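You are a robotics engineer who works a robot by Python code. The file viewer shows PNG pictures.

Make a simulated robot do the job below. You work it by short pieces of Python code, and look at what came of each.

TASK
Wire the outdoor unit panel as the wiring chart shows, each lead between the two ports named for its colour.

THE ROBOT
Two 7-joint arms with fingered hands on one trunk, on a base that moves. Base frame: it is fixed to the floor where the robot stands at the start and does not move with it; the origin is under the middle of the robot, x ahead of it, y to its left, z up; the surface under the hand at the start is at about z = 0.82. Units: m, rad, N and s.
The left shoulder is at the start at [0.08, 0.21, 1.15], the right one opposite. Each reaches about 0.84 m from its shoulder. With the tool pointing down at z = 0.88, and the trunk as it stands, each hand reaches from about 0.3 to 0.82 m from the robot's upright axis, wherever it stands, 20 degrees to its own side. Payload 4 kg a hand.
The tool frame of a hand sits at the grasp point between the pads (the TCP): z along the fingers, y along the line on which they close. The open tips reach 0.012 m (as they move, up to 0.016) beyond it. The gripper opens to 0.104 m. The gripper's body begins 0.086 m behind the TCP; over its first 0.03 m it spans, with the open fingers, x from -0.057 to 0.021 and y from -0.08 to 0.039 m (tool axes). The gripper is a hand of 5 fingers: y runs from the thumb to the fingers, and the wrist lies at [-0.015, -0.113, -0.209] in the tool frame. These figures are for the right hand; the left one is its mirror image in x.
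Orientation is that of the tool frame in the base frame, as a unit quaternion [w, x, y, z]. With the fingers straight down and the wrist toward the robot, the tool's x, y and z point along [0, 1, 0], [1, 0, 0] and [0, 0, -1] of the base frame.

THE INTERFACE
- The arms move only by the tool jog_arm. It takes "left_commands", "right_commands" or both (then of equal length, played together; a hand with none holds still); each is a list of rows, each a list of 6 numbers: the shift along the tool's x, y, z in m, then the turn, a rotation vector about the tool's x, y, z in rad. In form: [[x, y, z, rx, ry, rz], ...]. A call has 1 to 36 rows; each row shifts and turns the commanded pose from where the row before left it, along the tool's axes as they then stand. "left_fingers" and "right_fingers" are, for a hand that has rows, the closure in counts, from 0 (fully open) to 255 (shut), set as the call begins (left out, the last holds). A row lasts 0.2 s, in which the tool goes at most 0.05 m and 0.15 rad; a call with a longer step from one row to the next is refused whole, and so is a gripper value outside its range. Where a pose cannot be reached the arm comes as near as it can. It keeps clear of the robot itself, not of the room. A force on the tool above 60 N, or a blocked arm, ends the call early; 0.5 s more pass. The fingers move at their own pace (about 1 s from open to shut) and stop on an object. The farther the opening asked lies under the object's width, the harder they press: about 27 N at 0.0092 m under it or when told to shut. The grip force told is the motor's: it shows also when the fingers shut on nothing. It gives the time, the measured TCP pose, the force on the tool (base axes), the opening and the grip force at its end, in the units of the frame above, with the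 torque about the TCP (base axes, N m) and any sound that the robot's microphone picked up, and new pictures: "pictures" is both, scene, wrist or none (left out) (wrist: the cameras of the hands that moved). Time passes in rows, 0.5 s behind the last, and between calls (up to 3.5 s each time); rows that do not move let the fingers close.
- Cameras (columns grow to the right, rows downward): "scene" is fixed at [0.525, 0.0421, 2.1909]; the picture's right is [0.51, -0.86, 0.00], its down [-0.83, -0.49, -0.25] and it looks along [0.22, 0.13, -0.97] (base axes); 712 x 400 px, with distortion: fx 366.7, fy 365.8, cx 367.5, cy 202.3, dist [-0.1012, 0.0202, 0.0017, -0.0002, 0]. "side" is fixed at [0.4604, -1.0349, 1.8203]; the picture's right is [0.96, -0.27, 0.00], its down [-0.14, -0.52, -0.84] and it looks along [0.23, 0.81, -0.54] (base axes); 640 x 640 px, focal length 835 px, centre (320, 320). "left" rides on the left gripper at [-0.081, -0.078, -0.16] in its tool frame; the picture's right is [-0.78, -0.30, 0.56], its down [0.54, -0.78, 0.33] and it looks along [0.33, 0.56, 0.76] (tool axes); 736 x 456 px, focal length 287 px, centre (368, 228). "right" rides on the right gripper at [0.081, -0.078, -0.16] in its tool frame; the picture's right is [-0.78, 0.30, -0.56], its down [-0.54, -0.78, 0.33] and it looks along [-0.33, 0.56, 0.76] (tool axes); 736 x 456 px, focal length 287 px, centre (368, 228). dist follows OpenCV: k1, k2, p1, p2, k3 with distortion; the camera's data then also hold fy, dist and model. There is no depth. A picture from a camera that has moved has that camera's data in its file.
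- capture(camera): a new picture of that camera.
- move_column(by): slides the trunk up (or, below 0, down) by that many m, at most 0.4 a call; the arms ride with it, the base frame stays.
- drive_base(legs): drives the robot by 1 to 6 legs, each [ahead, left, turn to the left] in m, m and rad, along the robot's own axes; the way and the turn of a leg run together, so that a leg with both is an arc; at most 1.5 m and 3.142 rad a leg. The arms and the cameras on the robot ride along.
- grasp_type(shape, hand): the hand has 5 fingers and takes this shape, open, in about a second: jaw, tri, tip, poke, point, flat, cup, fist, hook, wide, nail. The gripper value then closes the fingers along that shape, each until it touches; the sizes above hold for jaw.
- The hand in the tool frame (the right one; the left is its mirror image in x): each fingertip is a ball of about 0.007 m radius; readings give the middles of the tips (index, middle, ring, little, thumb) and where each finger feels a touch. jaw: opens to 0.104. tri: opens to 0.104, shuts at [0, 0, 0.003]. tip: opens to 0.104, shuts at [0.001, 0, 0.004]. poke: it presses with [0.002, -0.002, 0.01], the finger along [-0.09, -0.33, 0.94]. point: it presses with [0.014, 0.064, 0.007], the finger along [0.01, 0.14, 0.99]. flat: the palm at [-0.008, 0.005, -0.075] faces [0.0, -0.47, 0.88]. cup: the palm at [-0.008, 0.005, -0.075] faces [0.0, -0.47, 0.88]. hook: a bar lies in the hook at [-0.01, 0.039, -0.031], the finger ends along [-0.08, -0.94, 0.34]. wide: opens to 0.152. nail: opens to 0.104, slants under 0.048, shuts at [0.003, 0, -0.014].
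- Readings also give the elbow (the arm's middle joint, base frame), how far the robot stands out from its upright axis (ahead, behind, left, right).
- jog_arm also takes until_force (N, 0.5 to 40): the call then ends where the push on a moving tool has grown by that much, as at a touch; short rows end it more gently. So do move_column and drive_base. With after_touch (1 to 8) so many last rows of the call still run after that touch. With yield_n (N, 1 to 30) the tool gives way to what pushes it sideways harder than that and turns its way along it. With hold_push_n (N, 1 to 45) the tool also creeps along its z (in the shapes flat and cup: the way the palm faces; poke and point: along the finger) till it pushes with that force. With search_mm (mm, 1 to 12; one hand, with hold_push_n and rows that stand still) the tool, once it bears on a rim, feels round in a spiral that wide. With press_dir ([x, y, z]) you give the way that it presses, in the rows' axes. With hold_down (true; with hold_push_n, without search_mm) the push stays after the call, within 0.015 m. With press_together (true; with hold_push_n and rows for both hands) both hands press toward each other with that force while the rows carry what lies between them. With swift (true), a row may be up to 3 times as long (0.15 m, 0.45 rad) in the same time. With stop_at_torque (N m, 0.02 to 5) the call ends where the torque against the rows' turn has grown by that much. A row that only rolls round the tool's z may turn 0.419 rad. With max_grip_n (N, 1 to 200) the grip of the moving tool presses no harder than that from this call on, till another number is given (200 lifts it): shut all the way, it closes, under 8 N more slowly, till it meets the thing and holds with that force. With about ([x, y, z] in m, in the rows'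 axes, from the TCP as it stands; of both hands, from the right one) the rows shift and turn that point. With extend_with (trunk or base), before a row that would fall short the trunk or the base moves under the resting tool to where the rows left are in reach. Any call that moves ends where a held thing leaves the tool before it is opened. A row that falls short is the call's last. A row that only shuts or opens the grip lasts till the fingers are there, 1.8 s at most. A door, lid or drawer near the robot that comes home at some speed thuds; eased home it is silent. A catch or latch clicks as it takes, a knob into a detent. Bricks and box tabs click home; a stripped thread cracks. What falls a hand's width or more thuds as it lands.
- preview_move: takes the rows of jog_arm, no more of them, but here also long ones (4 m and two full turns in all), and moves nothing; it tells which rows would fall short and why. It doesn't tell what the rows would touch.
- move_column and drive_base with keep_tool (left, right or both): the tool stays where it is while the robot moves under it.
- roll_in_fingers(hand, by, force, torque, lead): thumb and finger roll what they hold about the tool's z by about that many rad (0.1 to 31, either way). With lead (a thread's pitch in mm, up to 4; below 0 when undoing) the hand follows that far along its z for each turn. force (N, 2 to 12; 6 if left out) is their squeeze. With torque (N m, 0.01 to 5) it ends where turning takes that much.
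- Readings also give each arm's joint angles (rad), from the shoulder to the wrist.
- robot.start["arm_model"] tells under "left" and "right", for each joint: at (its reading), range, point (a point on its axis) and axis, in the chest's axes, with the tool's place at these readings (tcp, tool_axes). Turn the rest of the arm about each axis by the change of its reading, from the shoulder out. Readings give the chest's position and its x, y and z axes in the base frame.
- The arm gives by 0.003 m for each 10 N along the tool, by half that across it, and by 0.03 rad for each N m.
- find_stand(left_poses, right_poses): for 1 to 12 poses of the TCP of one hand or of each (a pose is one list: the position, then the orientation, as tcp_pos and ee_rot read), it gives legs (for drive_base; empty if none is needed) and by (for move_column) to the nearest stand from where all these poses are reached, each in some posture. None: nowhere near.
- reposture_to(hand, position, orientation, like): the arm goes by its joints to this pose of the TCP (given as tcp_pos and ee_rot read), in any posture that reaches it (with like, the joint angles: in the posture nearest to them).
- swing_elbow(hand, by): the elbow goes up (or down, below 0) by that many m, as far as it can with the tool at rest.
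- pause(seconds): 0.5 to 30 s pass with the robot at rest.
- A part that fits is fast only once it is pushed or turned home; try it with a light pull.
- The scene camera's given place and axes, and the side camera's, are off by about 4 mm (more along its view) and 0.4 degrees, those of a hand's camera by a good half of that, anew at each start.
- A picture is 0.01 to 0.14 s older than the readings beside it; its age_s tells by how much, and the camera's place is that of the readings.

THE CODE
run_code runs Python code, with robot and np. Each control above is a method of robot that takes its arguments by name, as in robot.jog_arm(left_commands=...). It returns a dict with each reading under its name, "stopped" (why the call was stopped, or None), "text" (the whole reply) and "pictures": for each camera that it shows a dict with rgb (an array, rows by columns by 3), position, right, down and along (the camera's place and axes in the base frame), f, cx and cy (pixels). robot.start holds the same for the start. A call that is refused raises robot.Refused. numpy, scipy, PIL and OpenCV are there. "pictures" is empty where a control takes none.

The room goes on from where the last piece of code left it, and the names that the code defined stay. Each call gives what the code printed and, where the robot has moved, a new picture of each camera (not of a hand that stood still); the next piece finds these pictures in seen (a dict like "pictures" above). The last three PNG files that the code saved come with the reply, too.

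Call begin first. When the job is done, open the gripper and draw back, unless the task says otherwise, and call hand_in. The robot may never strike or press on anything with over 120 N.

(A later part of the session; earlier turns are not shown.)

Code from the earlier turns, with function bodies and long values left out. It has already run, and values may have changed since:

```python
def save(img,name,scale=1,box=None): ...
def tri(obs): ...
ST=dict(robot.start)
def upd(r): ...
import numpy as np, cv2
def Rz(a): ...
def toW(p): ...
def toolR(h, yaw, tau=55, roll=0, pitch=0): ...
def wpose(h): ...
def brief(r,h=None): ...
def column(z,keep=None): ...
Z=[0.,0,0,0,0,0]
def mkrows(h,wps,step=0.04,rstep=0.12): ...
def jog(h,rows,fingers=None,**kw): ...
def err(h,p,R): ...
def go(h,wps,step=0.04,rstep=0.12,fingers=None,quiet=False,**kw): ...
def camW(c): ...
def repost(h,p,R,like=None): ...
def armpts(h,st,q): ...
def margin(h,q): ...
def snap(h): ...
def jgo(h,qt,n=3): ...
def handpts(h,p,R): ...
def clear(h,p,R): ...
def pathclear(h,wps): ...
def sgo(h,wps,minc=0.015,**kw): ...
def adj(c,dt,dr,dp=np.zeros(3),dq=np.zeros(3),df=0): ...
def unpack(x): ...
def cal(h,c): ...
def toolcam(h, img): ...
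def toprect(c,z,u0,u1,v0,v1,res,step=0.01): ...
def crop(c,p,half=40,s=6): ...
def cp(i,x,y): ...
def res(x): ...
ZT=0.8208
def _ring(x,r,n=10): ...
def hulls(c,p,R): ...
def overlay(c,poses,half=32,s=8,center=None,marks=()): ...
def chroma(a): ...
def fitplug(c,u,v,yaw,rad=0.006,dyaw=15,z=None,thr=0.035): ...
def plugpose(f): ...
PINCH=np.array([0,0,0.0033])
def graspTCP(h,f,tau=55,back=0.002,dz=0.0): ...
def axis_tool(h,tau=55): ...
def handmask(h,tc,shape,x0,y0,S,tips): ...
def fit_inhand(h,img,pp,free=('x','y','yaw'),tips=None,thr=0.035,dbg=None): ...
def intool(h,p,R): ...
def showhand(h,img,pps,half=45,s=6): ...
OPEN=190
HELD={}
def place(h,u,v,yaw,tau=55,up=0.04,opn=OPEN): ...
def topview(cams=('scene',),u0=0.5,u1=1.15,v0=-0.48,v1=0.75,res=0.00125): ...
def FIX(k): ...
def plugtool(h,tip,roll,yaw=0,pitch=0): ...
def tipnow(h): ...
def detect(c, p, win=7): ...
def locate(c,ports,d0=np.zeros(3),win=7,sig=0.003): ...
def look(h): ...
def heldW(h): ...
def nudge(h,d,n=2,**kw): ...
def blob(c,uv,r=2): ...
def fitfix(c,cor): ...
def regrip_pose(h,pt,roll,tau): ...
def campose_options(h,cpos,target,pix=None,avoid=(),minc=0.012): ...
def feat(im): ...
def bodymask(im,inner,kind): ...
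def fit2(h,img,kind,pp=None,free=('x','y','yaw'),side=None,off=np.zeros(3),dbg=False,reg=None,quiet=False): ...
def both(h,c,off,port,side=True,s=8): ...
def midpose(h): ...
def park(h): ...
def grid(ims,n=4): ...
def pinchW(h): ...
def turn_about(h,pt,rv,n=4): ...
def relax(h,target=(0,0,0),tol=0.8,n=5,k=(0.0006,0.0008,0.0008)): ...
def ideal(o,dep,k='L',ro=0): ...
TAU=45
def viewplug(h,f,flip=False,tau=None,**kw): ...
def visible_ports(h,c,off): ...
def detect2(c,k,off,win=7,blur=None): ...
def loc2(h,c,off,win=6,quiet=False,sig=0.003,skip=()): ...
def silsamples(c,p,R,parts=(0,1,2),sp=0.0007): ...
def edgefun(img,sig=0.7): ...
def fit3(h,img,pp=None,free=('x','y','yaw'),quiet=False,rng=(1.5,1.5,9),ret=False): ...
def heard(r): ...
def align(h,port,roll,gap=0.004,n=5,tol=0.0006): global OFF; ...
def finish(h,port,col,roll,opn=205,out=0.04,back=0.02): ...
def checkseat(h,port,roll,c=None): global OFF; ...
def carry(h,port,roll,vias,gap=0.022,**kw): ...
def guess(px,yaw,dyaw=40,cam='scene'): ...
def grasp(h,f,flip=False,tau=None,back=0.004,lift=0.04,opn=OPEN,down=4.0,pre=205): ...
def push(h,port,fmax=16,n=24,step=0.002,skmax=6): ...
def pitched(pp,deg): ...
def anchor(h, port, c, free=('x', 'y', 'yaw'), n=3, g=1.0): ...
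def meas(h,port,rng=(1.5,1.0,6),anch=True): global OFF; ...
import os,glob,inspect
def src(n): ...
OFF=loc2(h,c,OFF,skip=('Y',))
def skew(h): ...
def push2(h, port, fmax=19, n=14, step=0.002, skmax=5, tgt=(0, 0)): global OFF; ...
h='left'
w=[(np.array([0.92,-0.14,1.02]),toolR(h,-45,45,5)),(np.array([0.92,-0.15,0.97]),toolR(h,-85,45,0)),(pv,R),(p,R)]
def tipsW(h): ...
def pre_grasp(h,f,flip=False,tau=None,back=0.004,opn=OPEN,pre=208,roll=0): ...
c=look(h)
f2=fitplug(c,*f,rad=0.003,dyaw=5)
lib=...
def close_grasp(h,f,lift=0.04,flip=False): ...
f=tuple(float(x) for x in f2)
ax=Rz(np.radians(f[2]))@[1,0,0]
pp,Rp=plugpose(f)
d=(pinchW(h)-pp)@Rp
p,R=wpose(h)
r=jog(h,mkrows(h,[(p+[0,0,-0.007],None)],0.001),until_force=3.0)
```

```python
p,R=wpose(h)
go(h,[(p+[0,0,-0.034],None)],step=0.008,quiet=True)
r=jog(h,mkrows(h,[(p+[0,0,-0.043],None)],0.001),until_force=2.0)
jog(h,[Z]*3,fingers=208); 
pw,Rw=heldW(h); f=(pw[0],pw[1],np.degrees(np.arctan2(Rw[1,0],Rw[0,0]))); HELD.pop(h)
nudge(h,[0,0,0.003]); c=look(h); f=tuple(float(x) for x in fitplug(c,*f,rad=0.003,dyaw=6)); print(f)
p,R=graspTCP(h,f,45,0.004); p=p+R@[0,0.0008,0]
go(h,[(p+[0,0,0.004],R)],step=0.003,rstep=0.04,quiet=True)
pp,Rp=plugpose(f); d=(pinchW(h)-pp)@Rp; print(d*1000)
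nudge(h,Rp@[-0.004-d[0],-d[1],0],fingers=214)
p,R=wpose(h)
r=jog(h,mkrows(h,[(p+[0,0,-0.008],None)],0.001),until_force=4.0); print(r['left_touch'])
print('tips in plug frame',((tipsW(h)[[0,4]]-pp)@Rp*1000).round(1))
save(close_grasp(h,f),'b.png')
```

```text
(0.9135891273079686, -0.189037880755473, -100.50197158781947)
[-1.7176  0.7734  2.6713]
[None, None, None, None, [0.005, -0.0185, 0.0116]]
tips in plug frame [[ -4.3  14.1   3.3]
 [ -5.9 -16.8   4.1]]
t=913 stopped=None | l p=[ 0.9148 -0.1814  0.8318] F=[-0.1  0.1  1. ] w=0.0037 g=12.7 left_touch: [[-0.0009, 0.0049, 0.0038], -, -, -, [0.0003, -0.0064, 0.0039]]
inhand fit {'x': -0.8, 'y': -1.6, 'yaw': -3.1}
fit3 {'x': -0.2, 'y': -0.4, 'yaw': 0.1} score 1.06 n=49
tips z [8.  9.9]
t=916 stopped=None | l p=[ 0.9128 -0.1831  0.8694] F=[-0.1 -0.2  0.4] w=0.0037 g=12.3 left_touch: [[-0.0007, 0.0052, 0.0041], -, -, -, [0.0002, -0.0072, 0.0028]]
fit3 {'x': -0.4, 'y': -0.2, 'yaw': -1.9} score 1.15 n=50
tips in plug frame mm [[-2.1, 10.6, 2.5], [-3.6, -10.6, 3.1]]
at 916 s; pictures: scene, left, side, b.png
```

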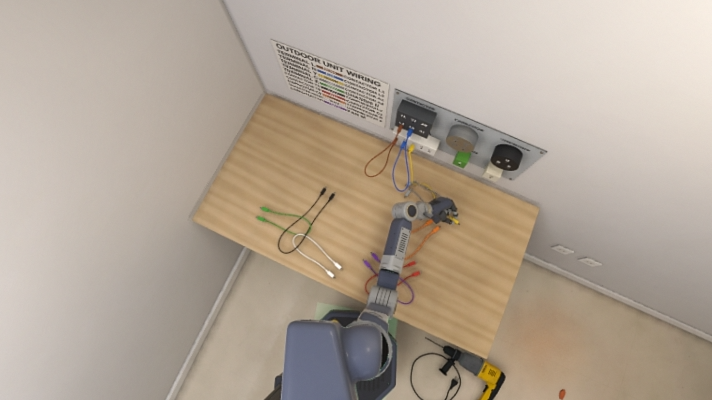

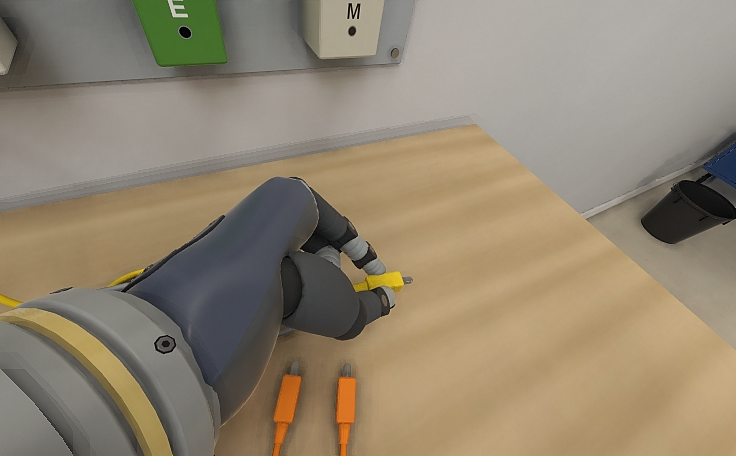

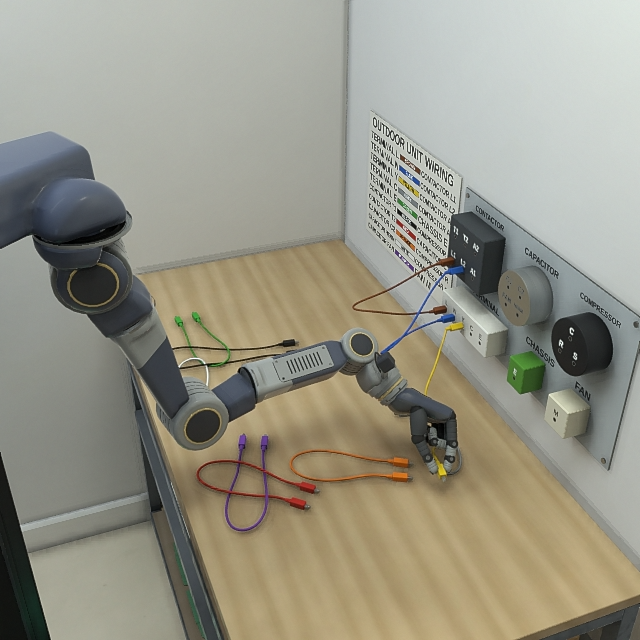

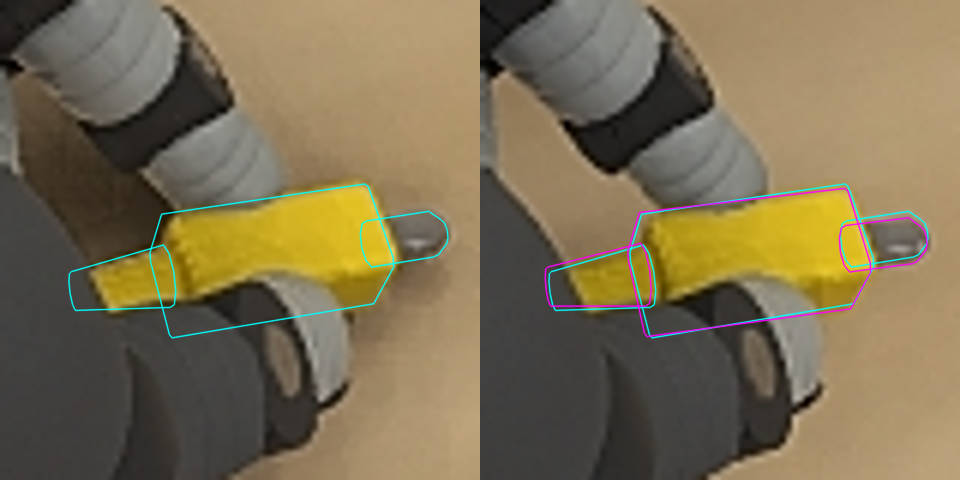

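```python
h='left'; port='A1'; roll=30
go(h,[(wpose(h)[0]+[0,0.02,0.06],None)],step=0.012,quiet=True)
c=carry(h,port,roll,[((0.96,-0.14,0.97),10,-60),((1.03,-0.04,1.06),25,-15)])
c=align(h,port,roll)
save(both(h,c,OFF,port),'b.png')
```

```text
t=924 stopped=None | l p=[1.0345 0.046  1.0747] F=[-0.2  0.9  0.5] w=0.0037 g=12.6 left_touch: [[-0.0003, 0.0052, 0.0038], -, -, -, [0.0, -0.0067, 0.0031]]
 q [0.855, 0.756, 0.293, 1.066, -1.485, -1.159, 1.955] elbow [ 0.6  -0.12  1.05]
fit3 {'x': 0.4, 'y': -0.4, 'yaw': 1.5} score 1.39 n=50
off [-1.1 -1.2  0.1] rot [-0.12 -0.07  0.02] A1:0.97/0.1 A2:0.96/0.1 C:0.94/0.1 C1:0.87/0.0 E:0.94/0.0 FAN:0.93/0.1 T1:0.95/0.1 T2:0.96/0.1
 align [-22.2  -1.3   1. ] ang 1.7
 align [-3.9  0.9 -0.3] ang 0.1
 align [-4.7  0.4 -0.5] ang 0.1
 align [-4.1 -0.8  0.2] ang 0.6
 align [-3.1 -0.4  0. ] ang 0.8
at 930 s; pictures: scene, left, side, b.png
```

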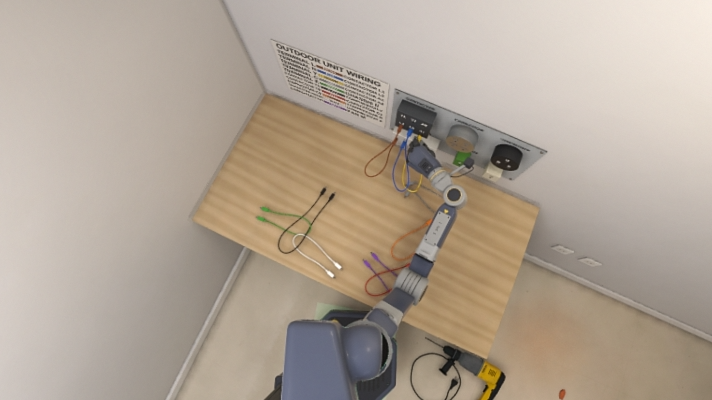

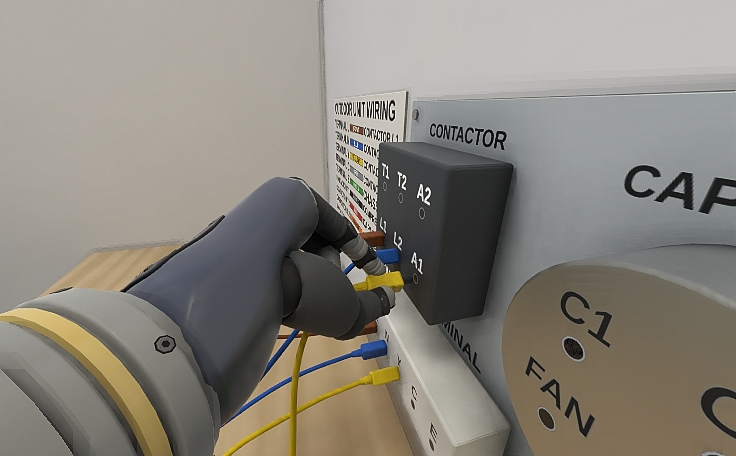

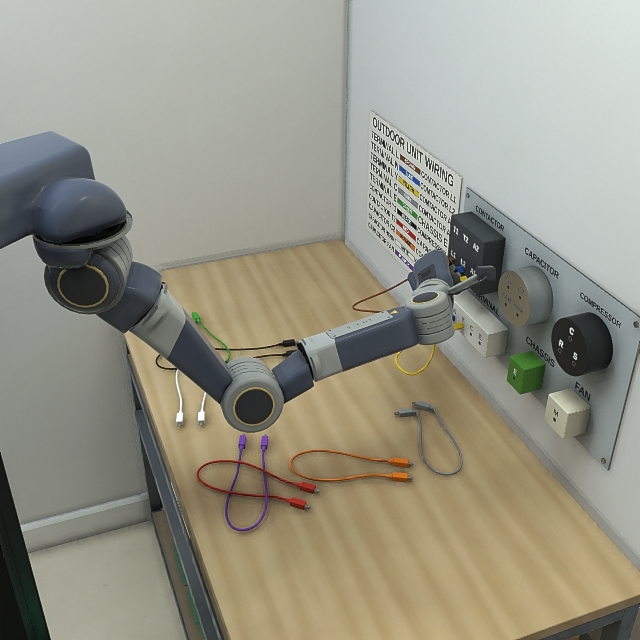

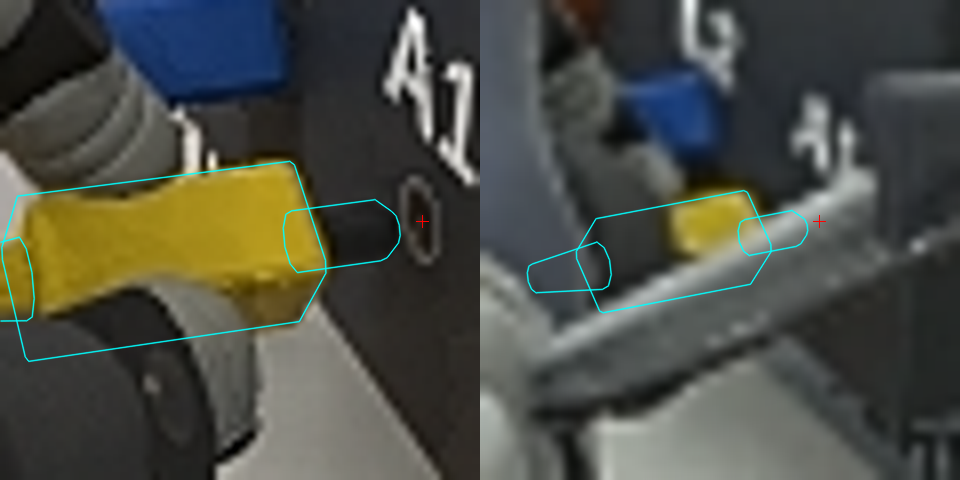

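```python
sn,ims=push(h,port,fmax=7,skmax=4)
save(grid(ims,5),'b.png')
```

```text
tip [-3.1 -0.4 -0. ] A [-0.1  0.2] tilt 1.0 F [0. 0. 0.] g12 sk0.0 
 tip [-2.  -0.2 -0.1] A [0.2 0.1] tilt 1.1 F [-0.1 -0.2 -0.3] g12 sk0.0 
 tip [-0.  -1.2  0.9] A [-0.4  1.3] tilt 2.1 F [-1.3 -0.6  0.1] g12 sk0.0 
 tip [ 0.4 -0.2  0.2] A [0.5 1.1] tilt 2.5 F [-2.4 -1.3  0.1] g27 sk0.8 
 tip [ 0.6 -0.3  0.1] A [0.1 0.8] tilt 2.0 F [-2.7 -1.1 -0. ] g26 sk0.8 
 tip [ 1.9 -0.2 -0.1] A [-0.1  0.3] tilt 0.8 F [-4.3 -1.4  0. ] g27 sk0.5 
 tip [2.7 0.1 0.2] A [-0.8  0.3] tilt 2.0 F [-7.  -1.6  0.1] g27 sk0.4 
 tip [ 2.6 -0.3  0. ] A [0.1 0.7] tilt 1.9 F [-8.5 -1.5  0.4] g27 sk0.4 
 ABORT
at 939 s; pictures: scene, left, side, b.png
```

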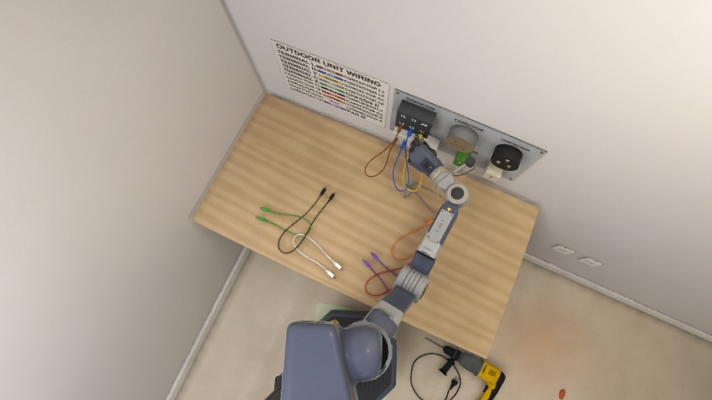

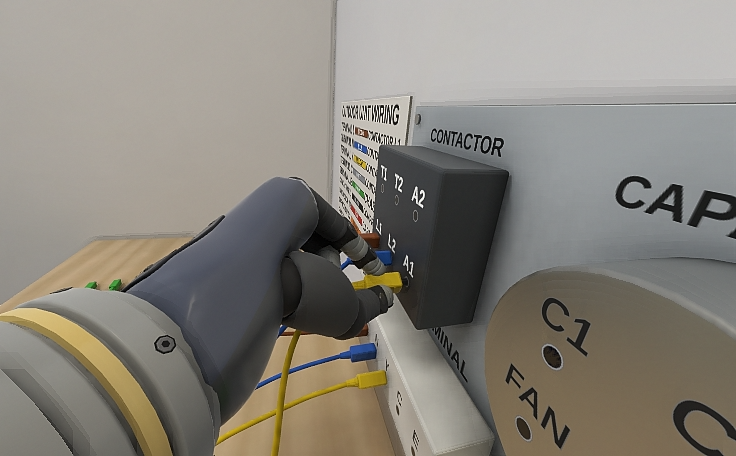

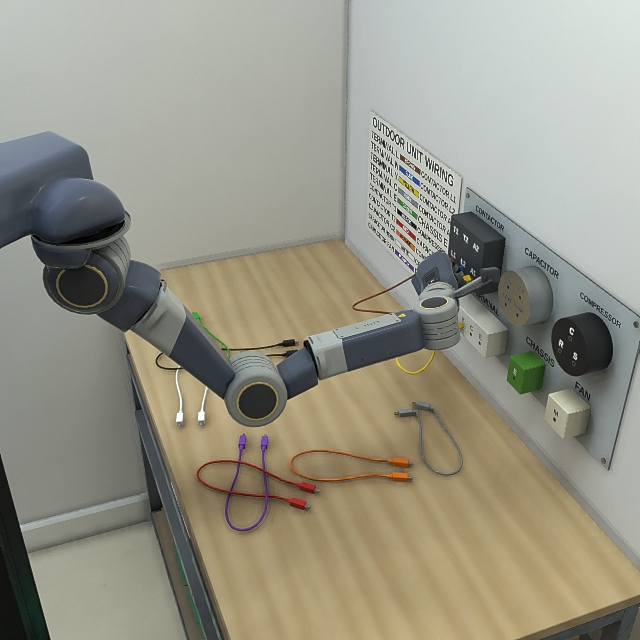

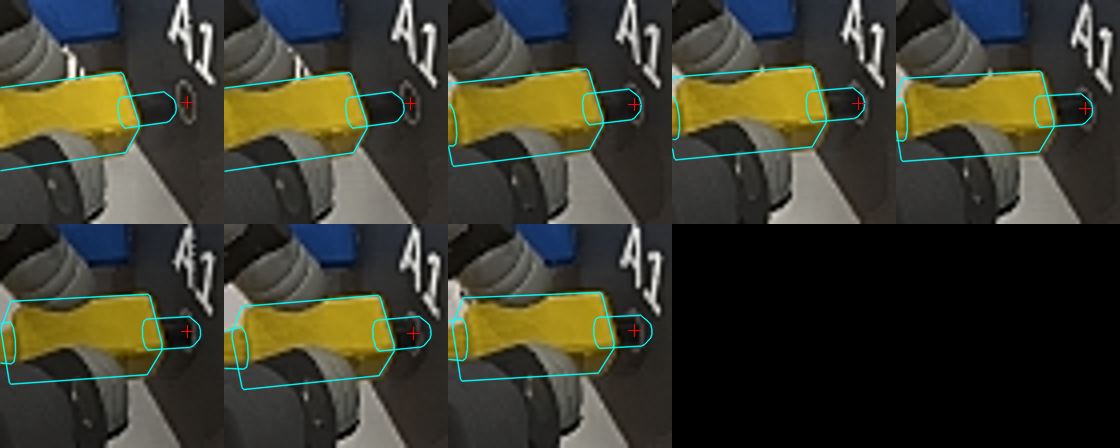

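```python
sn,ims=push(h,port,fmax=15,skmax=4)
save(grid(ims,5),'b.png')
```

```text
tip [ 2.8 -0.3  0.1] A [0.1 0.8] tilt 1.9 F [-8.7 -1.6  0. ] g27 sk0.5 
 tip [4.4 0.2 0.4] A [-0.8  0.1] tilt 2.5 F [-10.4  -1.6   0.1] g26 sk0.5 
 tip [4.8 1.5 1. ] A [-0.8 -0.1] tilt 6.0 F [-10.5  -2.    0.3] g27 sk0.5 
 tip [7.1 2.  1.4] A [-1.2 -0.3] tilt 8.3 F [-8.1 -1.8 -0.8] g27 sk2.3 ['heard: snap']
at 943 s; pictures: scene, left, side, b.png
```

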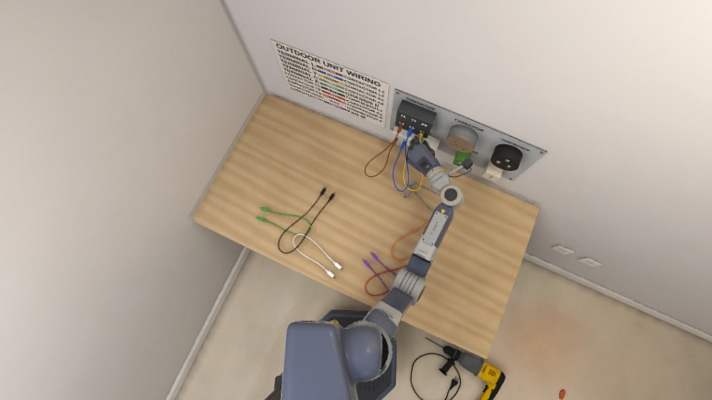

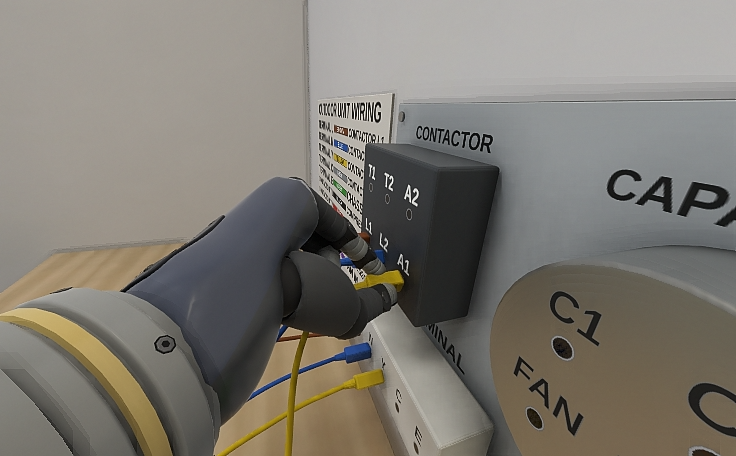

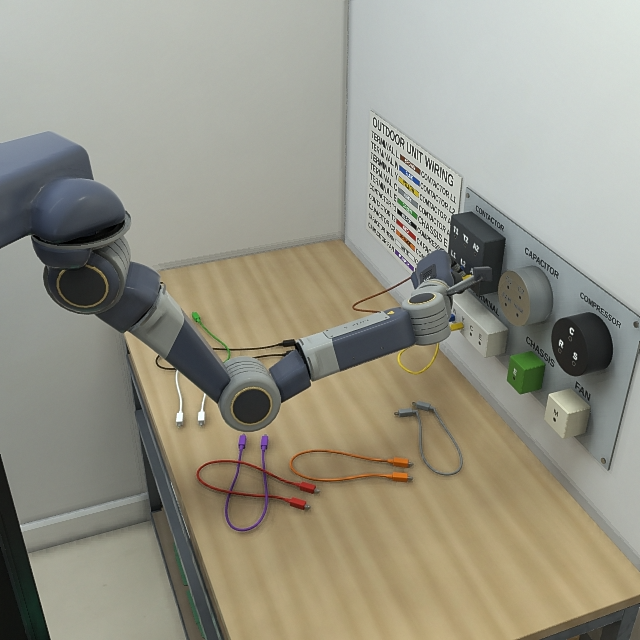

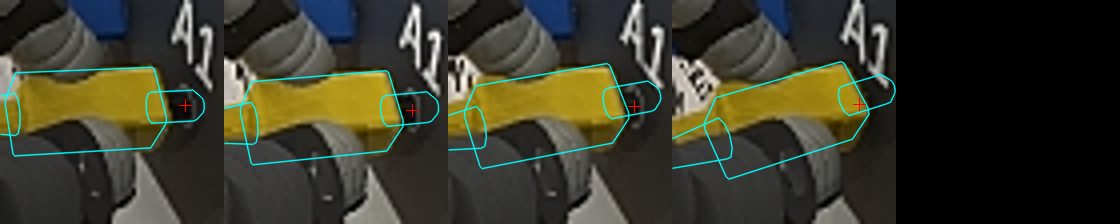

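```python
im=finish(h,port,'yellow',30,opn=210)
p,R=wpose(h)
sgo(h,[(p+[-0.01,-0.05,0.02],None),(np.array([1.0,-0.07,1.10]),toolR(h,-5,45,25))],step=0.015,rstep=0.08,until_force=8)
c=look(h); OFF=loc2(h,c,OFF)
save(np.hstack([im,overlay(c,[ideal(OFF,0.0095,'A1',30)],28,8),overlay(c,[ideal(OFF,0.0095,'Y',35)],28,8)]),'b.png')
save(topview(('scene','side'),0.5,1.15,-0.48,0.3,0.001),'a.png')
```

```text
seat F [-9.7 -2.9 -0.1] []
 pull F [3.4 0.7 0.4] moved -2.1
t=962 stopped=None | l p=[ 1.0018 -0.0704  1.1044] F=[ 0.1  0.9 -0.1] w=0.0186 g=0.1 
off [-0.7 -2.1 -0. ] rot [-0.08 -0.08 -0.01] A2:0.96/0.0 C1:0.95/0.0 C2:0.92/0.1 FAN:0.96/0.0 HERM:0.87/0.1 chE:0.96/0.1
at 962 s; pictures: scene, left, side, b.png, a.png
```

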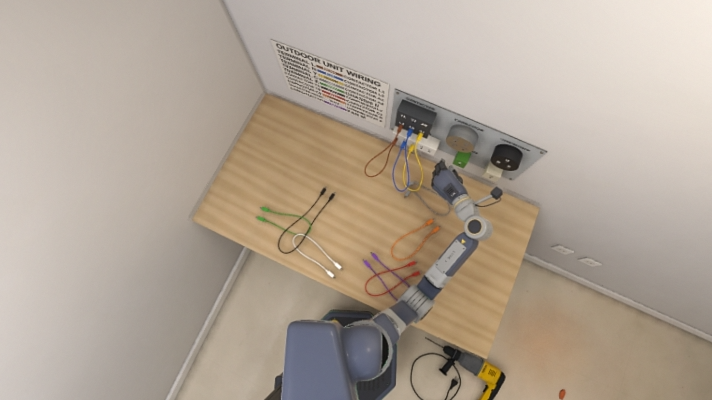

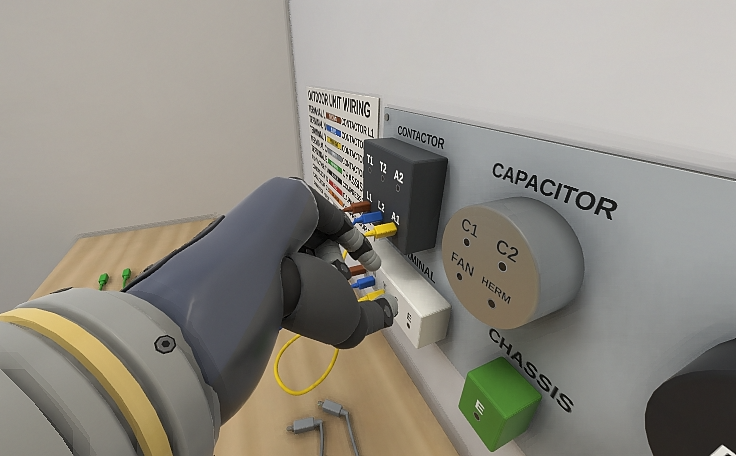

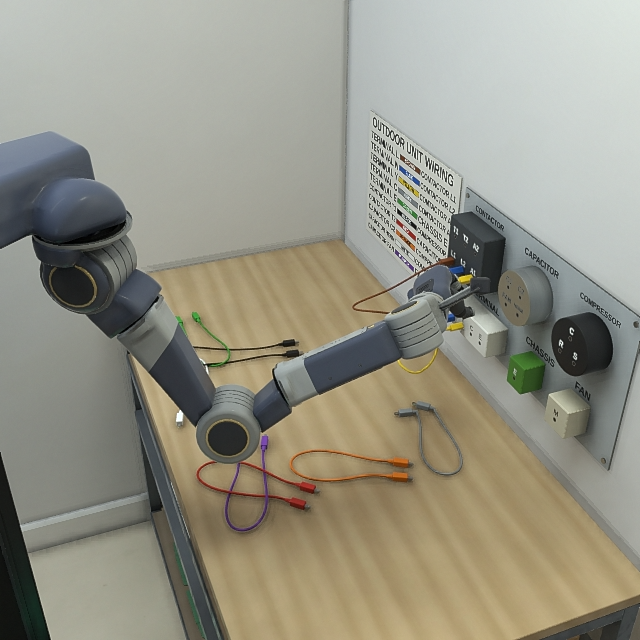

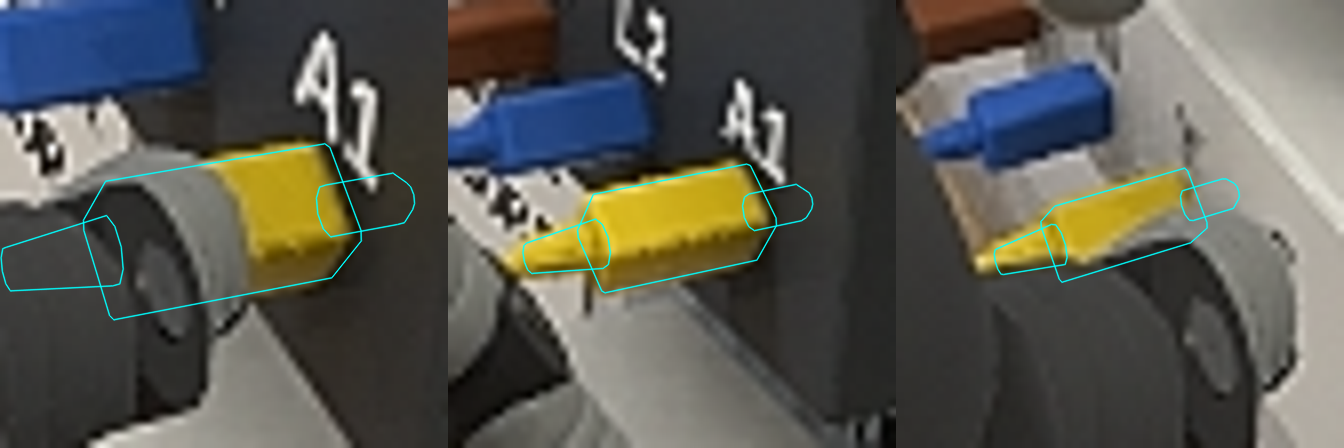

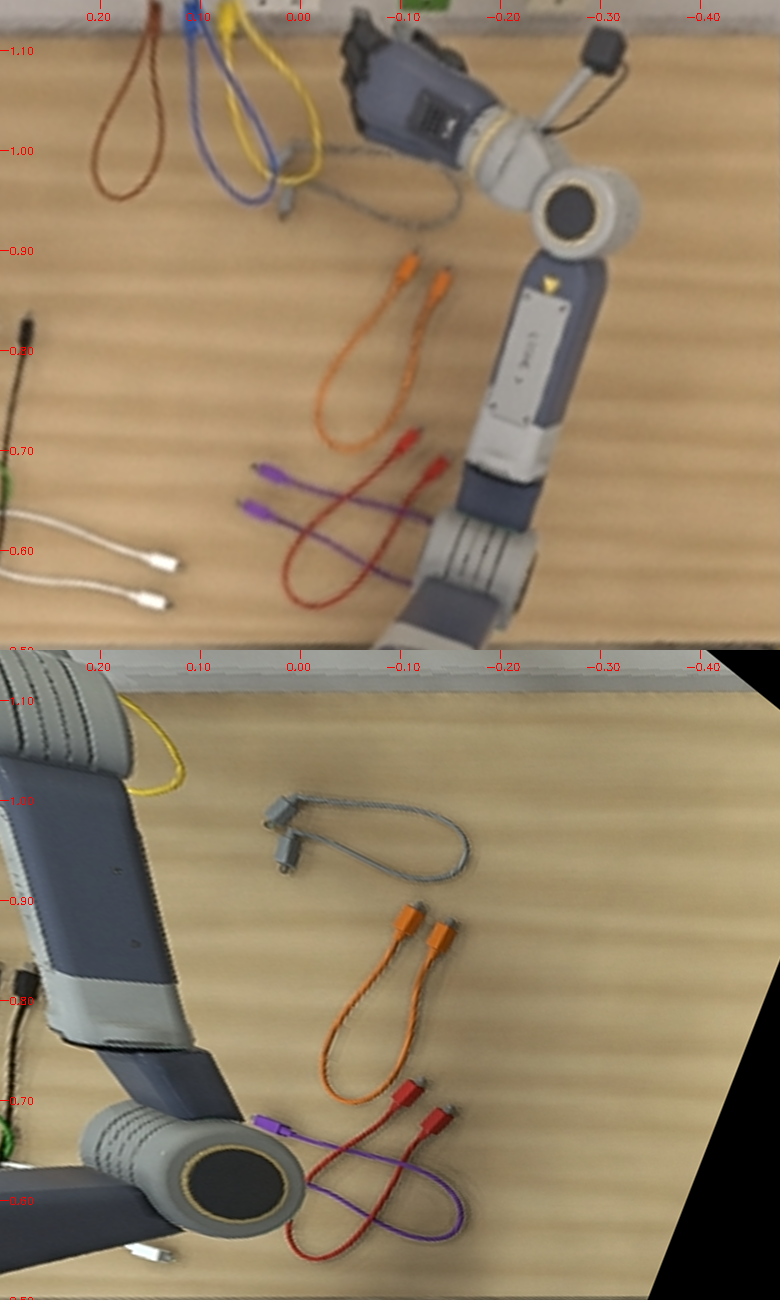

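```python
h='left'
f=(0.949,0.012,170)
p,R=graspTCP(h,(f[0],f[1],f[2]-180),45)
sgo(h,[(np.array([0.86,-0.09,1.02]),toolR(h,-10,45,10)),(np.array([0.85,-0.03,0.9]),toolR(h,-10,45,0))],step=0.025,rstep=0.1,fingers=OPEN)
f,c=viewplug(h,f,flip=True)
print(toW(ST['left_elbow']))
save(overlay(c,[plugpose(f)],60,6),'b.png')
```

```text
t=966 stopped=None | l p=[ 0.8493 -0.032   0.9003] F=[-0.5 -0.  -0.2] w=0.0257 g=0.2 
plug (0.9482, 0.0117, 168.2337)
[ 0.425  -0.0638  0.977 ]
at 968 s; pictures: scene, left, side, b.png
```

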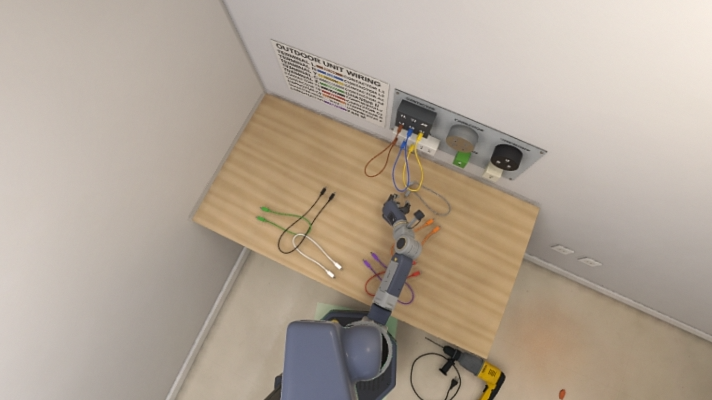

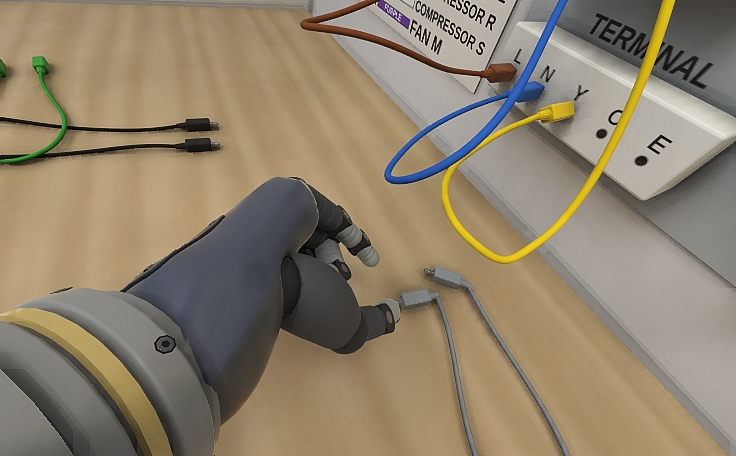

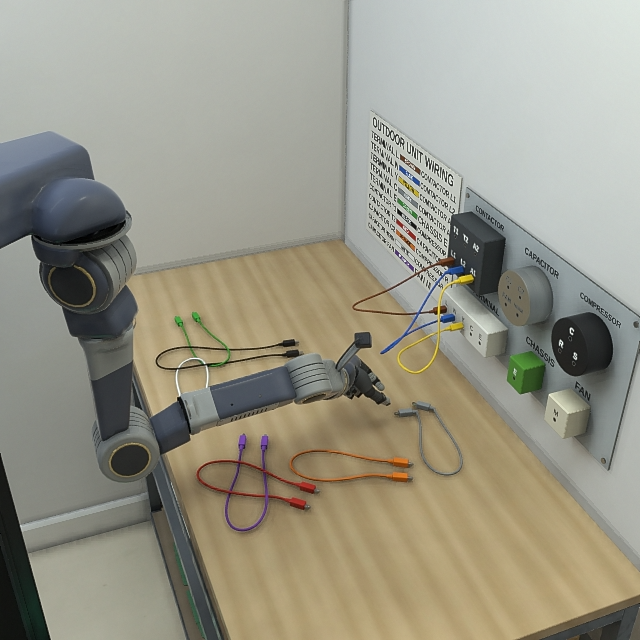

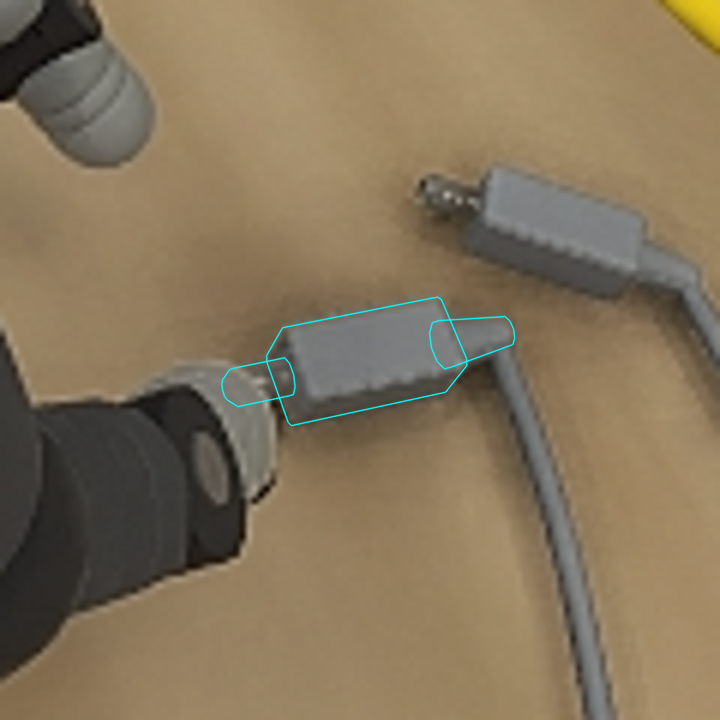

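```python
lib='''
def grasp2(h,f,flip=False,back=0.003,lift=0.04,tau=None,pre=208):
    pre_grasp(h,f,flip,tau,back,pre=pre)
    return close_grasp(h,f,lift)
'''
open('lib28.py','a').write(lib); exec(lib)
save(grasp2(h,f,flip=True,back=0.0,lift=0.03),'b.png')
```

```text
touch dz 0.0024 [-0.9  0.4 -2.4] [ 0.2  0.2 -0.1] [None, None, None, None, [0.0064, -0.0185, 0.0118]] tips z [ 9.  38.8 34.3 29.9  9.9] F [0.2 0.4 0.6]
t=974 stopped=None | l p=[0.9451 0.0123 0.8323] F=[0.2 0.1 0.9] w=0.0078 g=12.0 left_touch: [[-0.0022, 0.0052, 0.0043], -, -, -, [-0.0011, -0.0066, 0.0033]]
inhand fit {'x': -0.4, 'y': 0.8, 'yaw': -3.8}
fit3 {'x': 0.2, 'y': 0.5, 'yaw': 2.8} score 0.85 n=46
tips z [10.5 10.6]
t=976 stopped=None | l p=[0.9452 0.0131 0.8606] F=[-0.3  0.5 -0.2] w=0.0079 g=12.5 left_touch: [[-0.002, 0.006, 0.004], -, -, -, [-0.0009, -0.0064, 0.0029]]
fit3 {'x': 0.2, 'y': 0.3, 'yaw': 2.1} score 0.59 n=45
tips in plug frame mm [[-0.1, -11.4, 5.0], [1.2, 9.4, 5.1]]
at 977 s; pictures: scene, left, side, b.png
```

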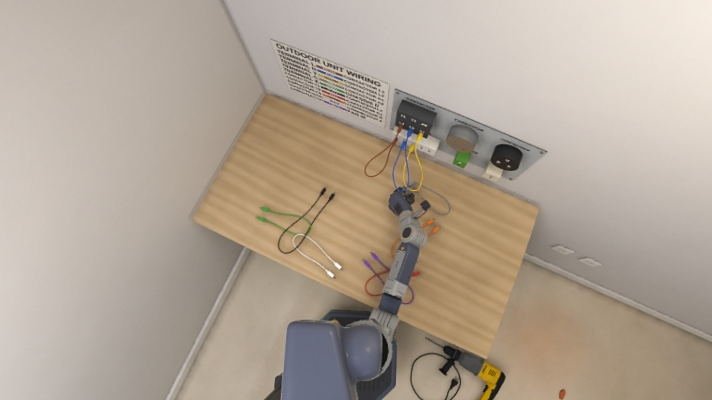

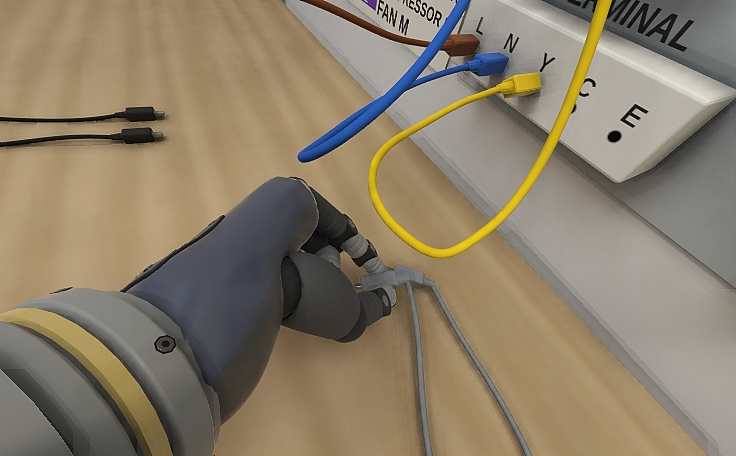

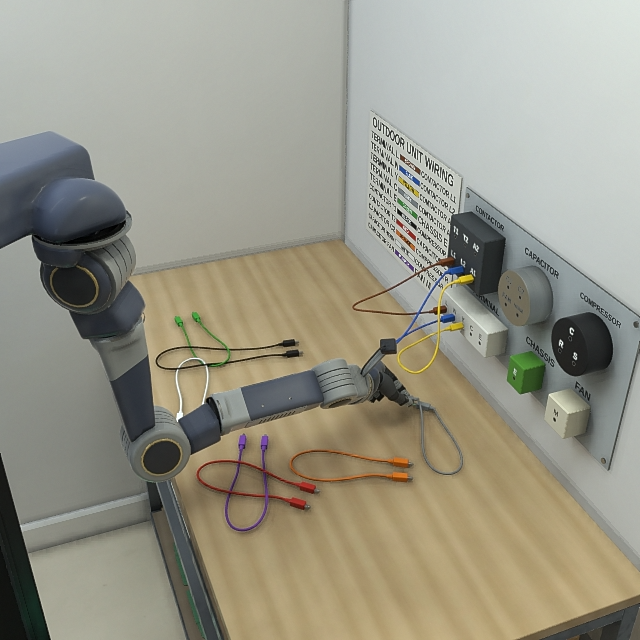

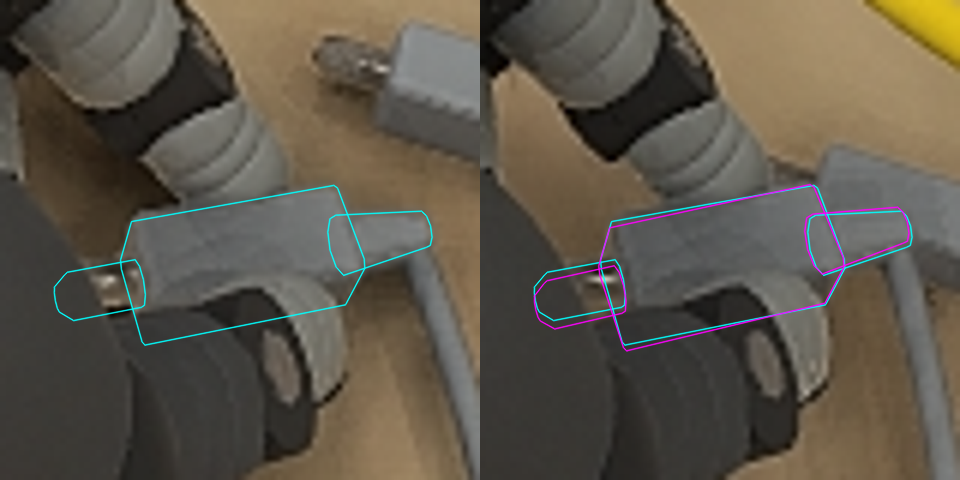

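```python
h='left'
sgo(h,[(np.array([0.93,-0.06,0.875]),toolR(h,-20,45,0)),(np.array([0.93,-0.18,0.97]),toolR(h,-50,45,0)),(np.array([0.92,-0.24,1.08]),toolR(h,-70,45,0))],step=0.015,rstep=0.08,quiet=True)
column(1.40)
sgo(h,[(np.array([0.92,-0.30,1.32]),toolR(h,-75,45,0))],step=0.015,rstep=0.08)
upd(robot.pause(seconds=3))
```

```text
t=988 stopped=None | l p=[ 0.9179 -0.2999  1.3205] F=[-0.5  0.4  0.2] w=0.0074 g=11.9 left_touch: [[-0.0018, 0.0062, 0.0032], -, -, -, [-0.0022, -0.0064, 0.0031]]
at 991 s; pictures: scene, right, left, side
```

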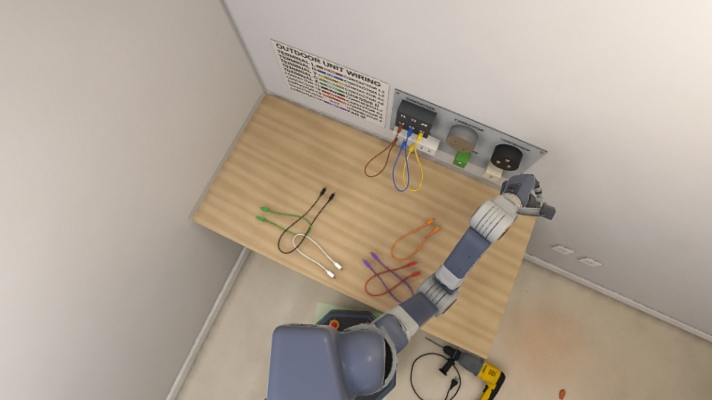

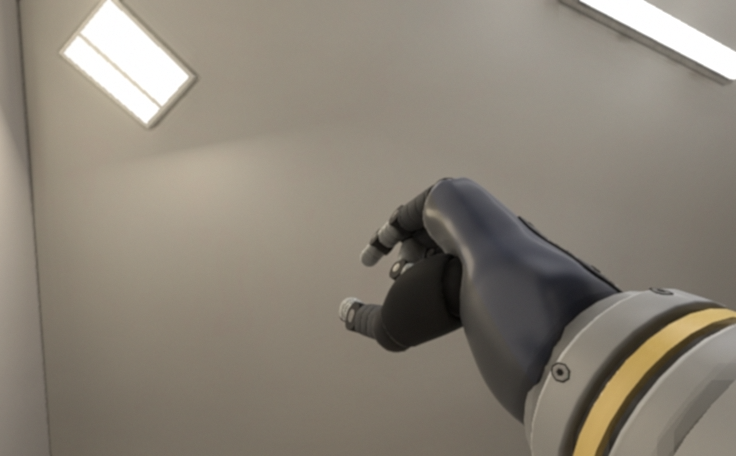

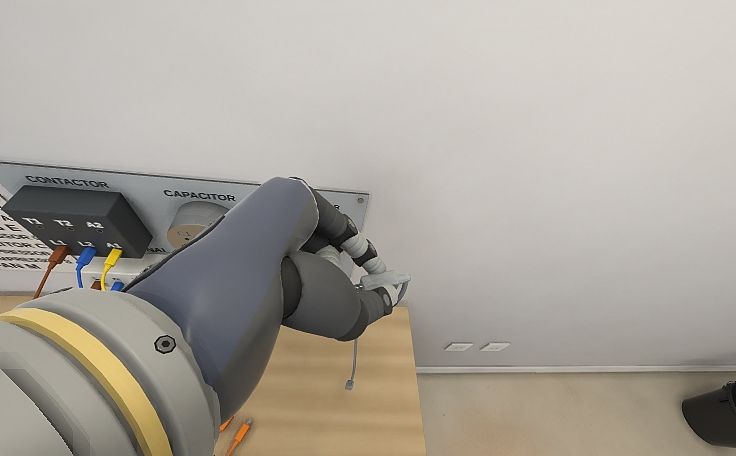

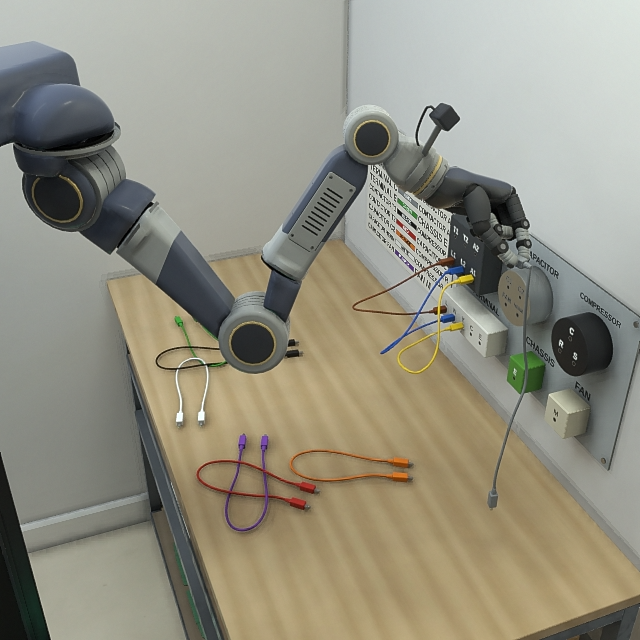

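```python
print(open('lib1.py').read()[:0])
c=look(h); s=FIX('side')
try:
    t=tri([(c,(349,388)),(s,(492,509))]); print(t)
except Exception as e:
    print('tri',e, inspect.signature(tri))
```

```text
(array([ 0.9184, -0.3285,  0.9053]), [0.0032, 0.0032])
at 991 s; pictures: scene, side
```

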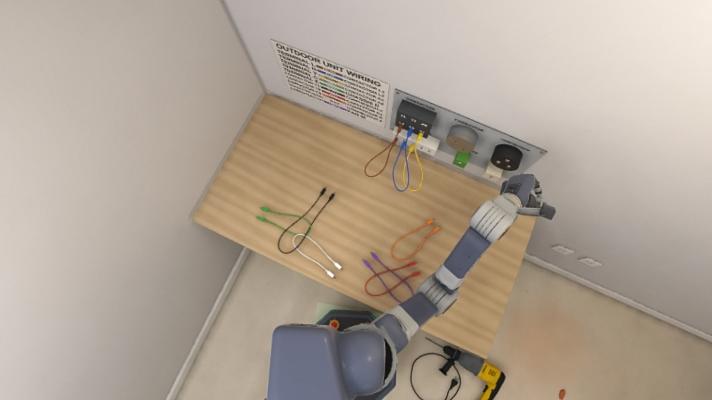

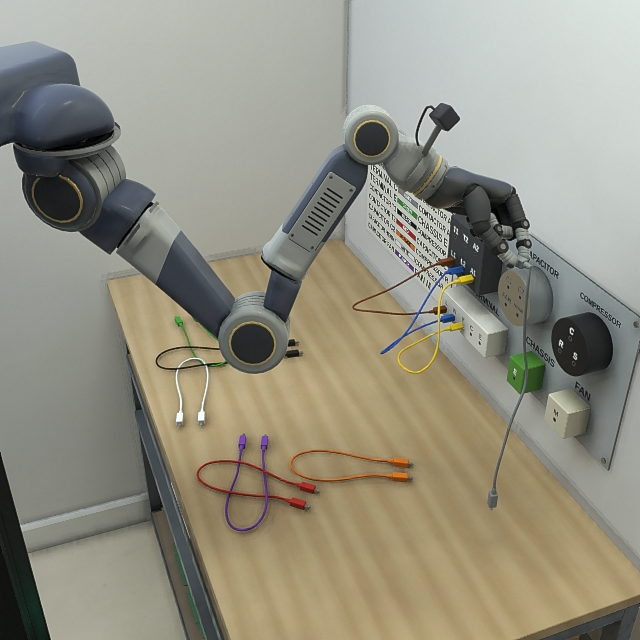

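```python
h='left'
def P3(u,v,z,yaw,roll=0): return (np.array([u,v,z]),toolR(h,yaw,45,roll))
w=[P3(0.94,-0.35,1.26,-75),P3(0.94,-0.335,1.22,-75),P3(0.94,-0.28,1.18,-70),P3(0.94,-0.2,1.11,-55),P3(0.94,-0.13,1.02,-40)]
sgo(h,w[:1],step=0.01,quiet=True); upd(robot.pause(seconds=1.5))
sgo(h,w[1:],step=0.012,rstep=0.08)
column(1.30,keep='left')
sgo(h,[P3(0.945,-0.07,0.92,-25),P3(0.95,-0.04,0.86,-20)],step=0.012,rstep=0.08)
```

```text
t=1002 stopped=None | l p=[ 0.9397 -0.1304  1.0214] F=[-0.4 -0.4 -0.6] w=0.0075 g=12.4 left_touch: [[-0.0015, 0.0055, 0.0042], -, -, -, [-0.0025, -0.0061, 0.0031]]
t=1008 stopped=None | l p=[ 0.9491 -0.0411  0.8568] F=[-0.2 -0.2 -0.1] w=0.0071 g=12.1 left_touch: [[-0.0003, 0.0058, 0.0039], -, -, -, [-0.0002, -0.0057, 0.0036]]
at 1008 s; pictures: scene, right, left, side
```

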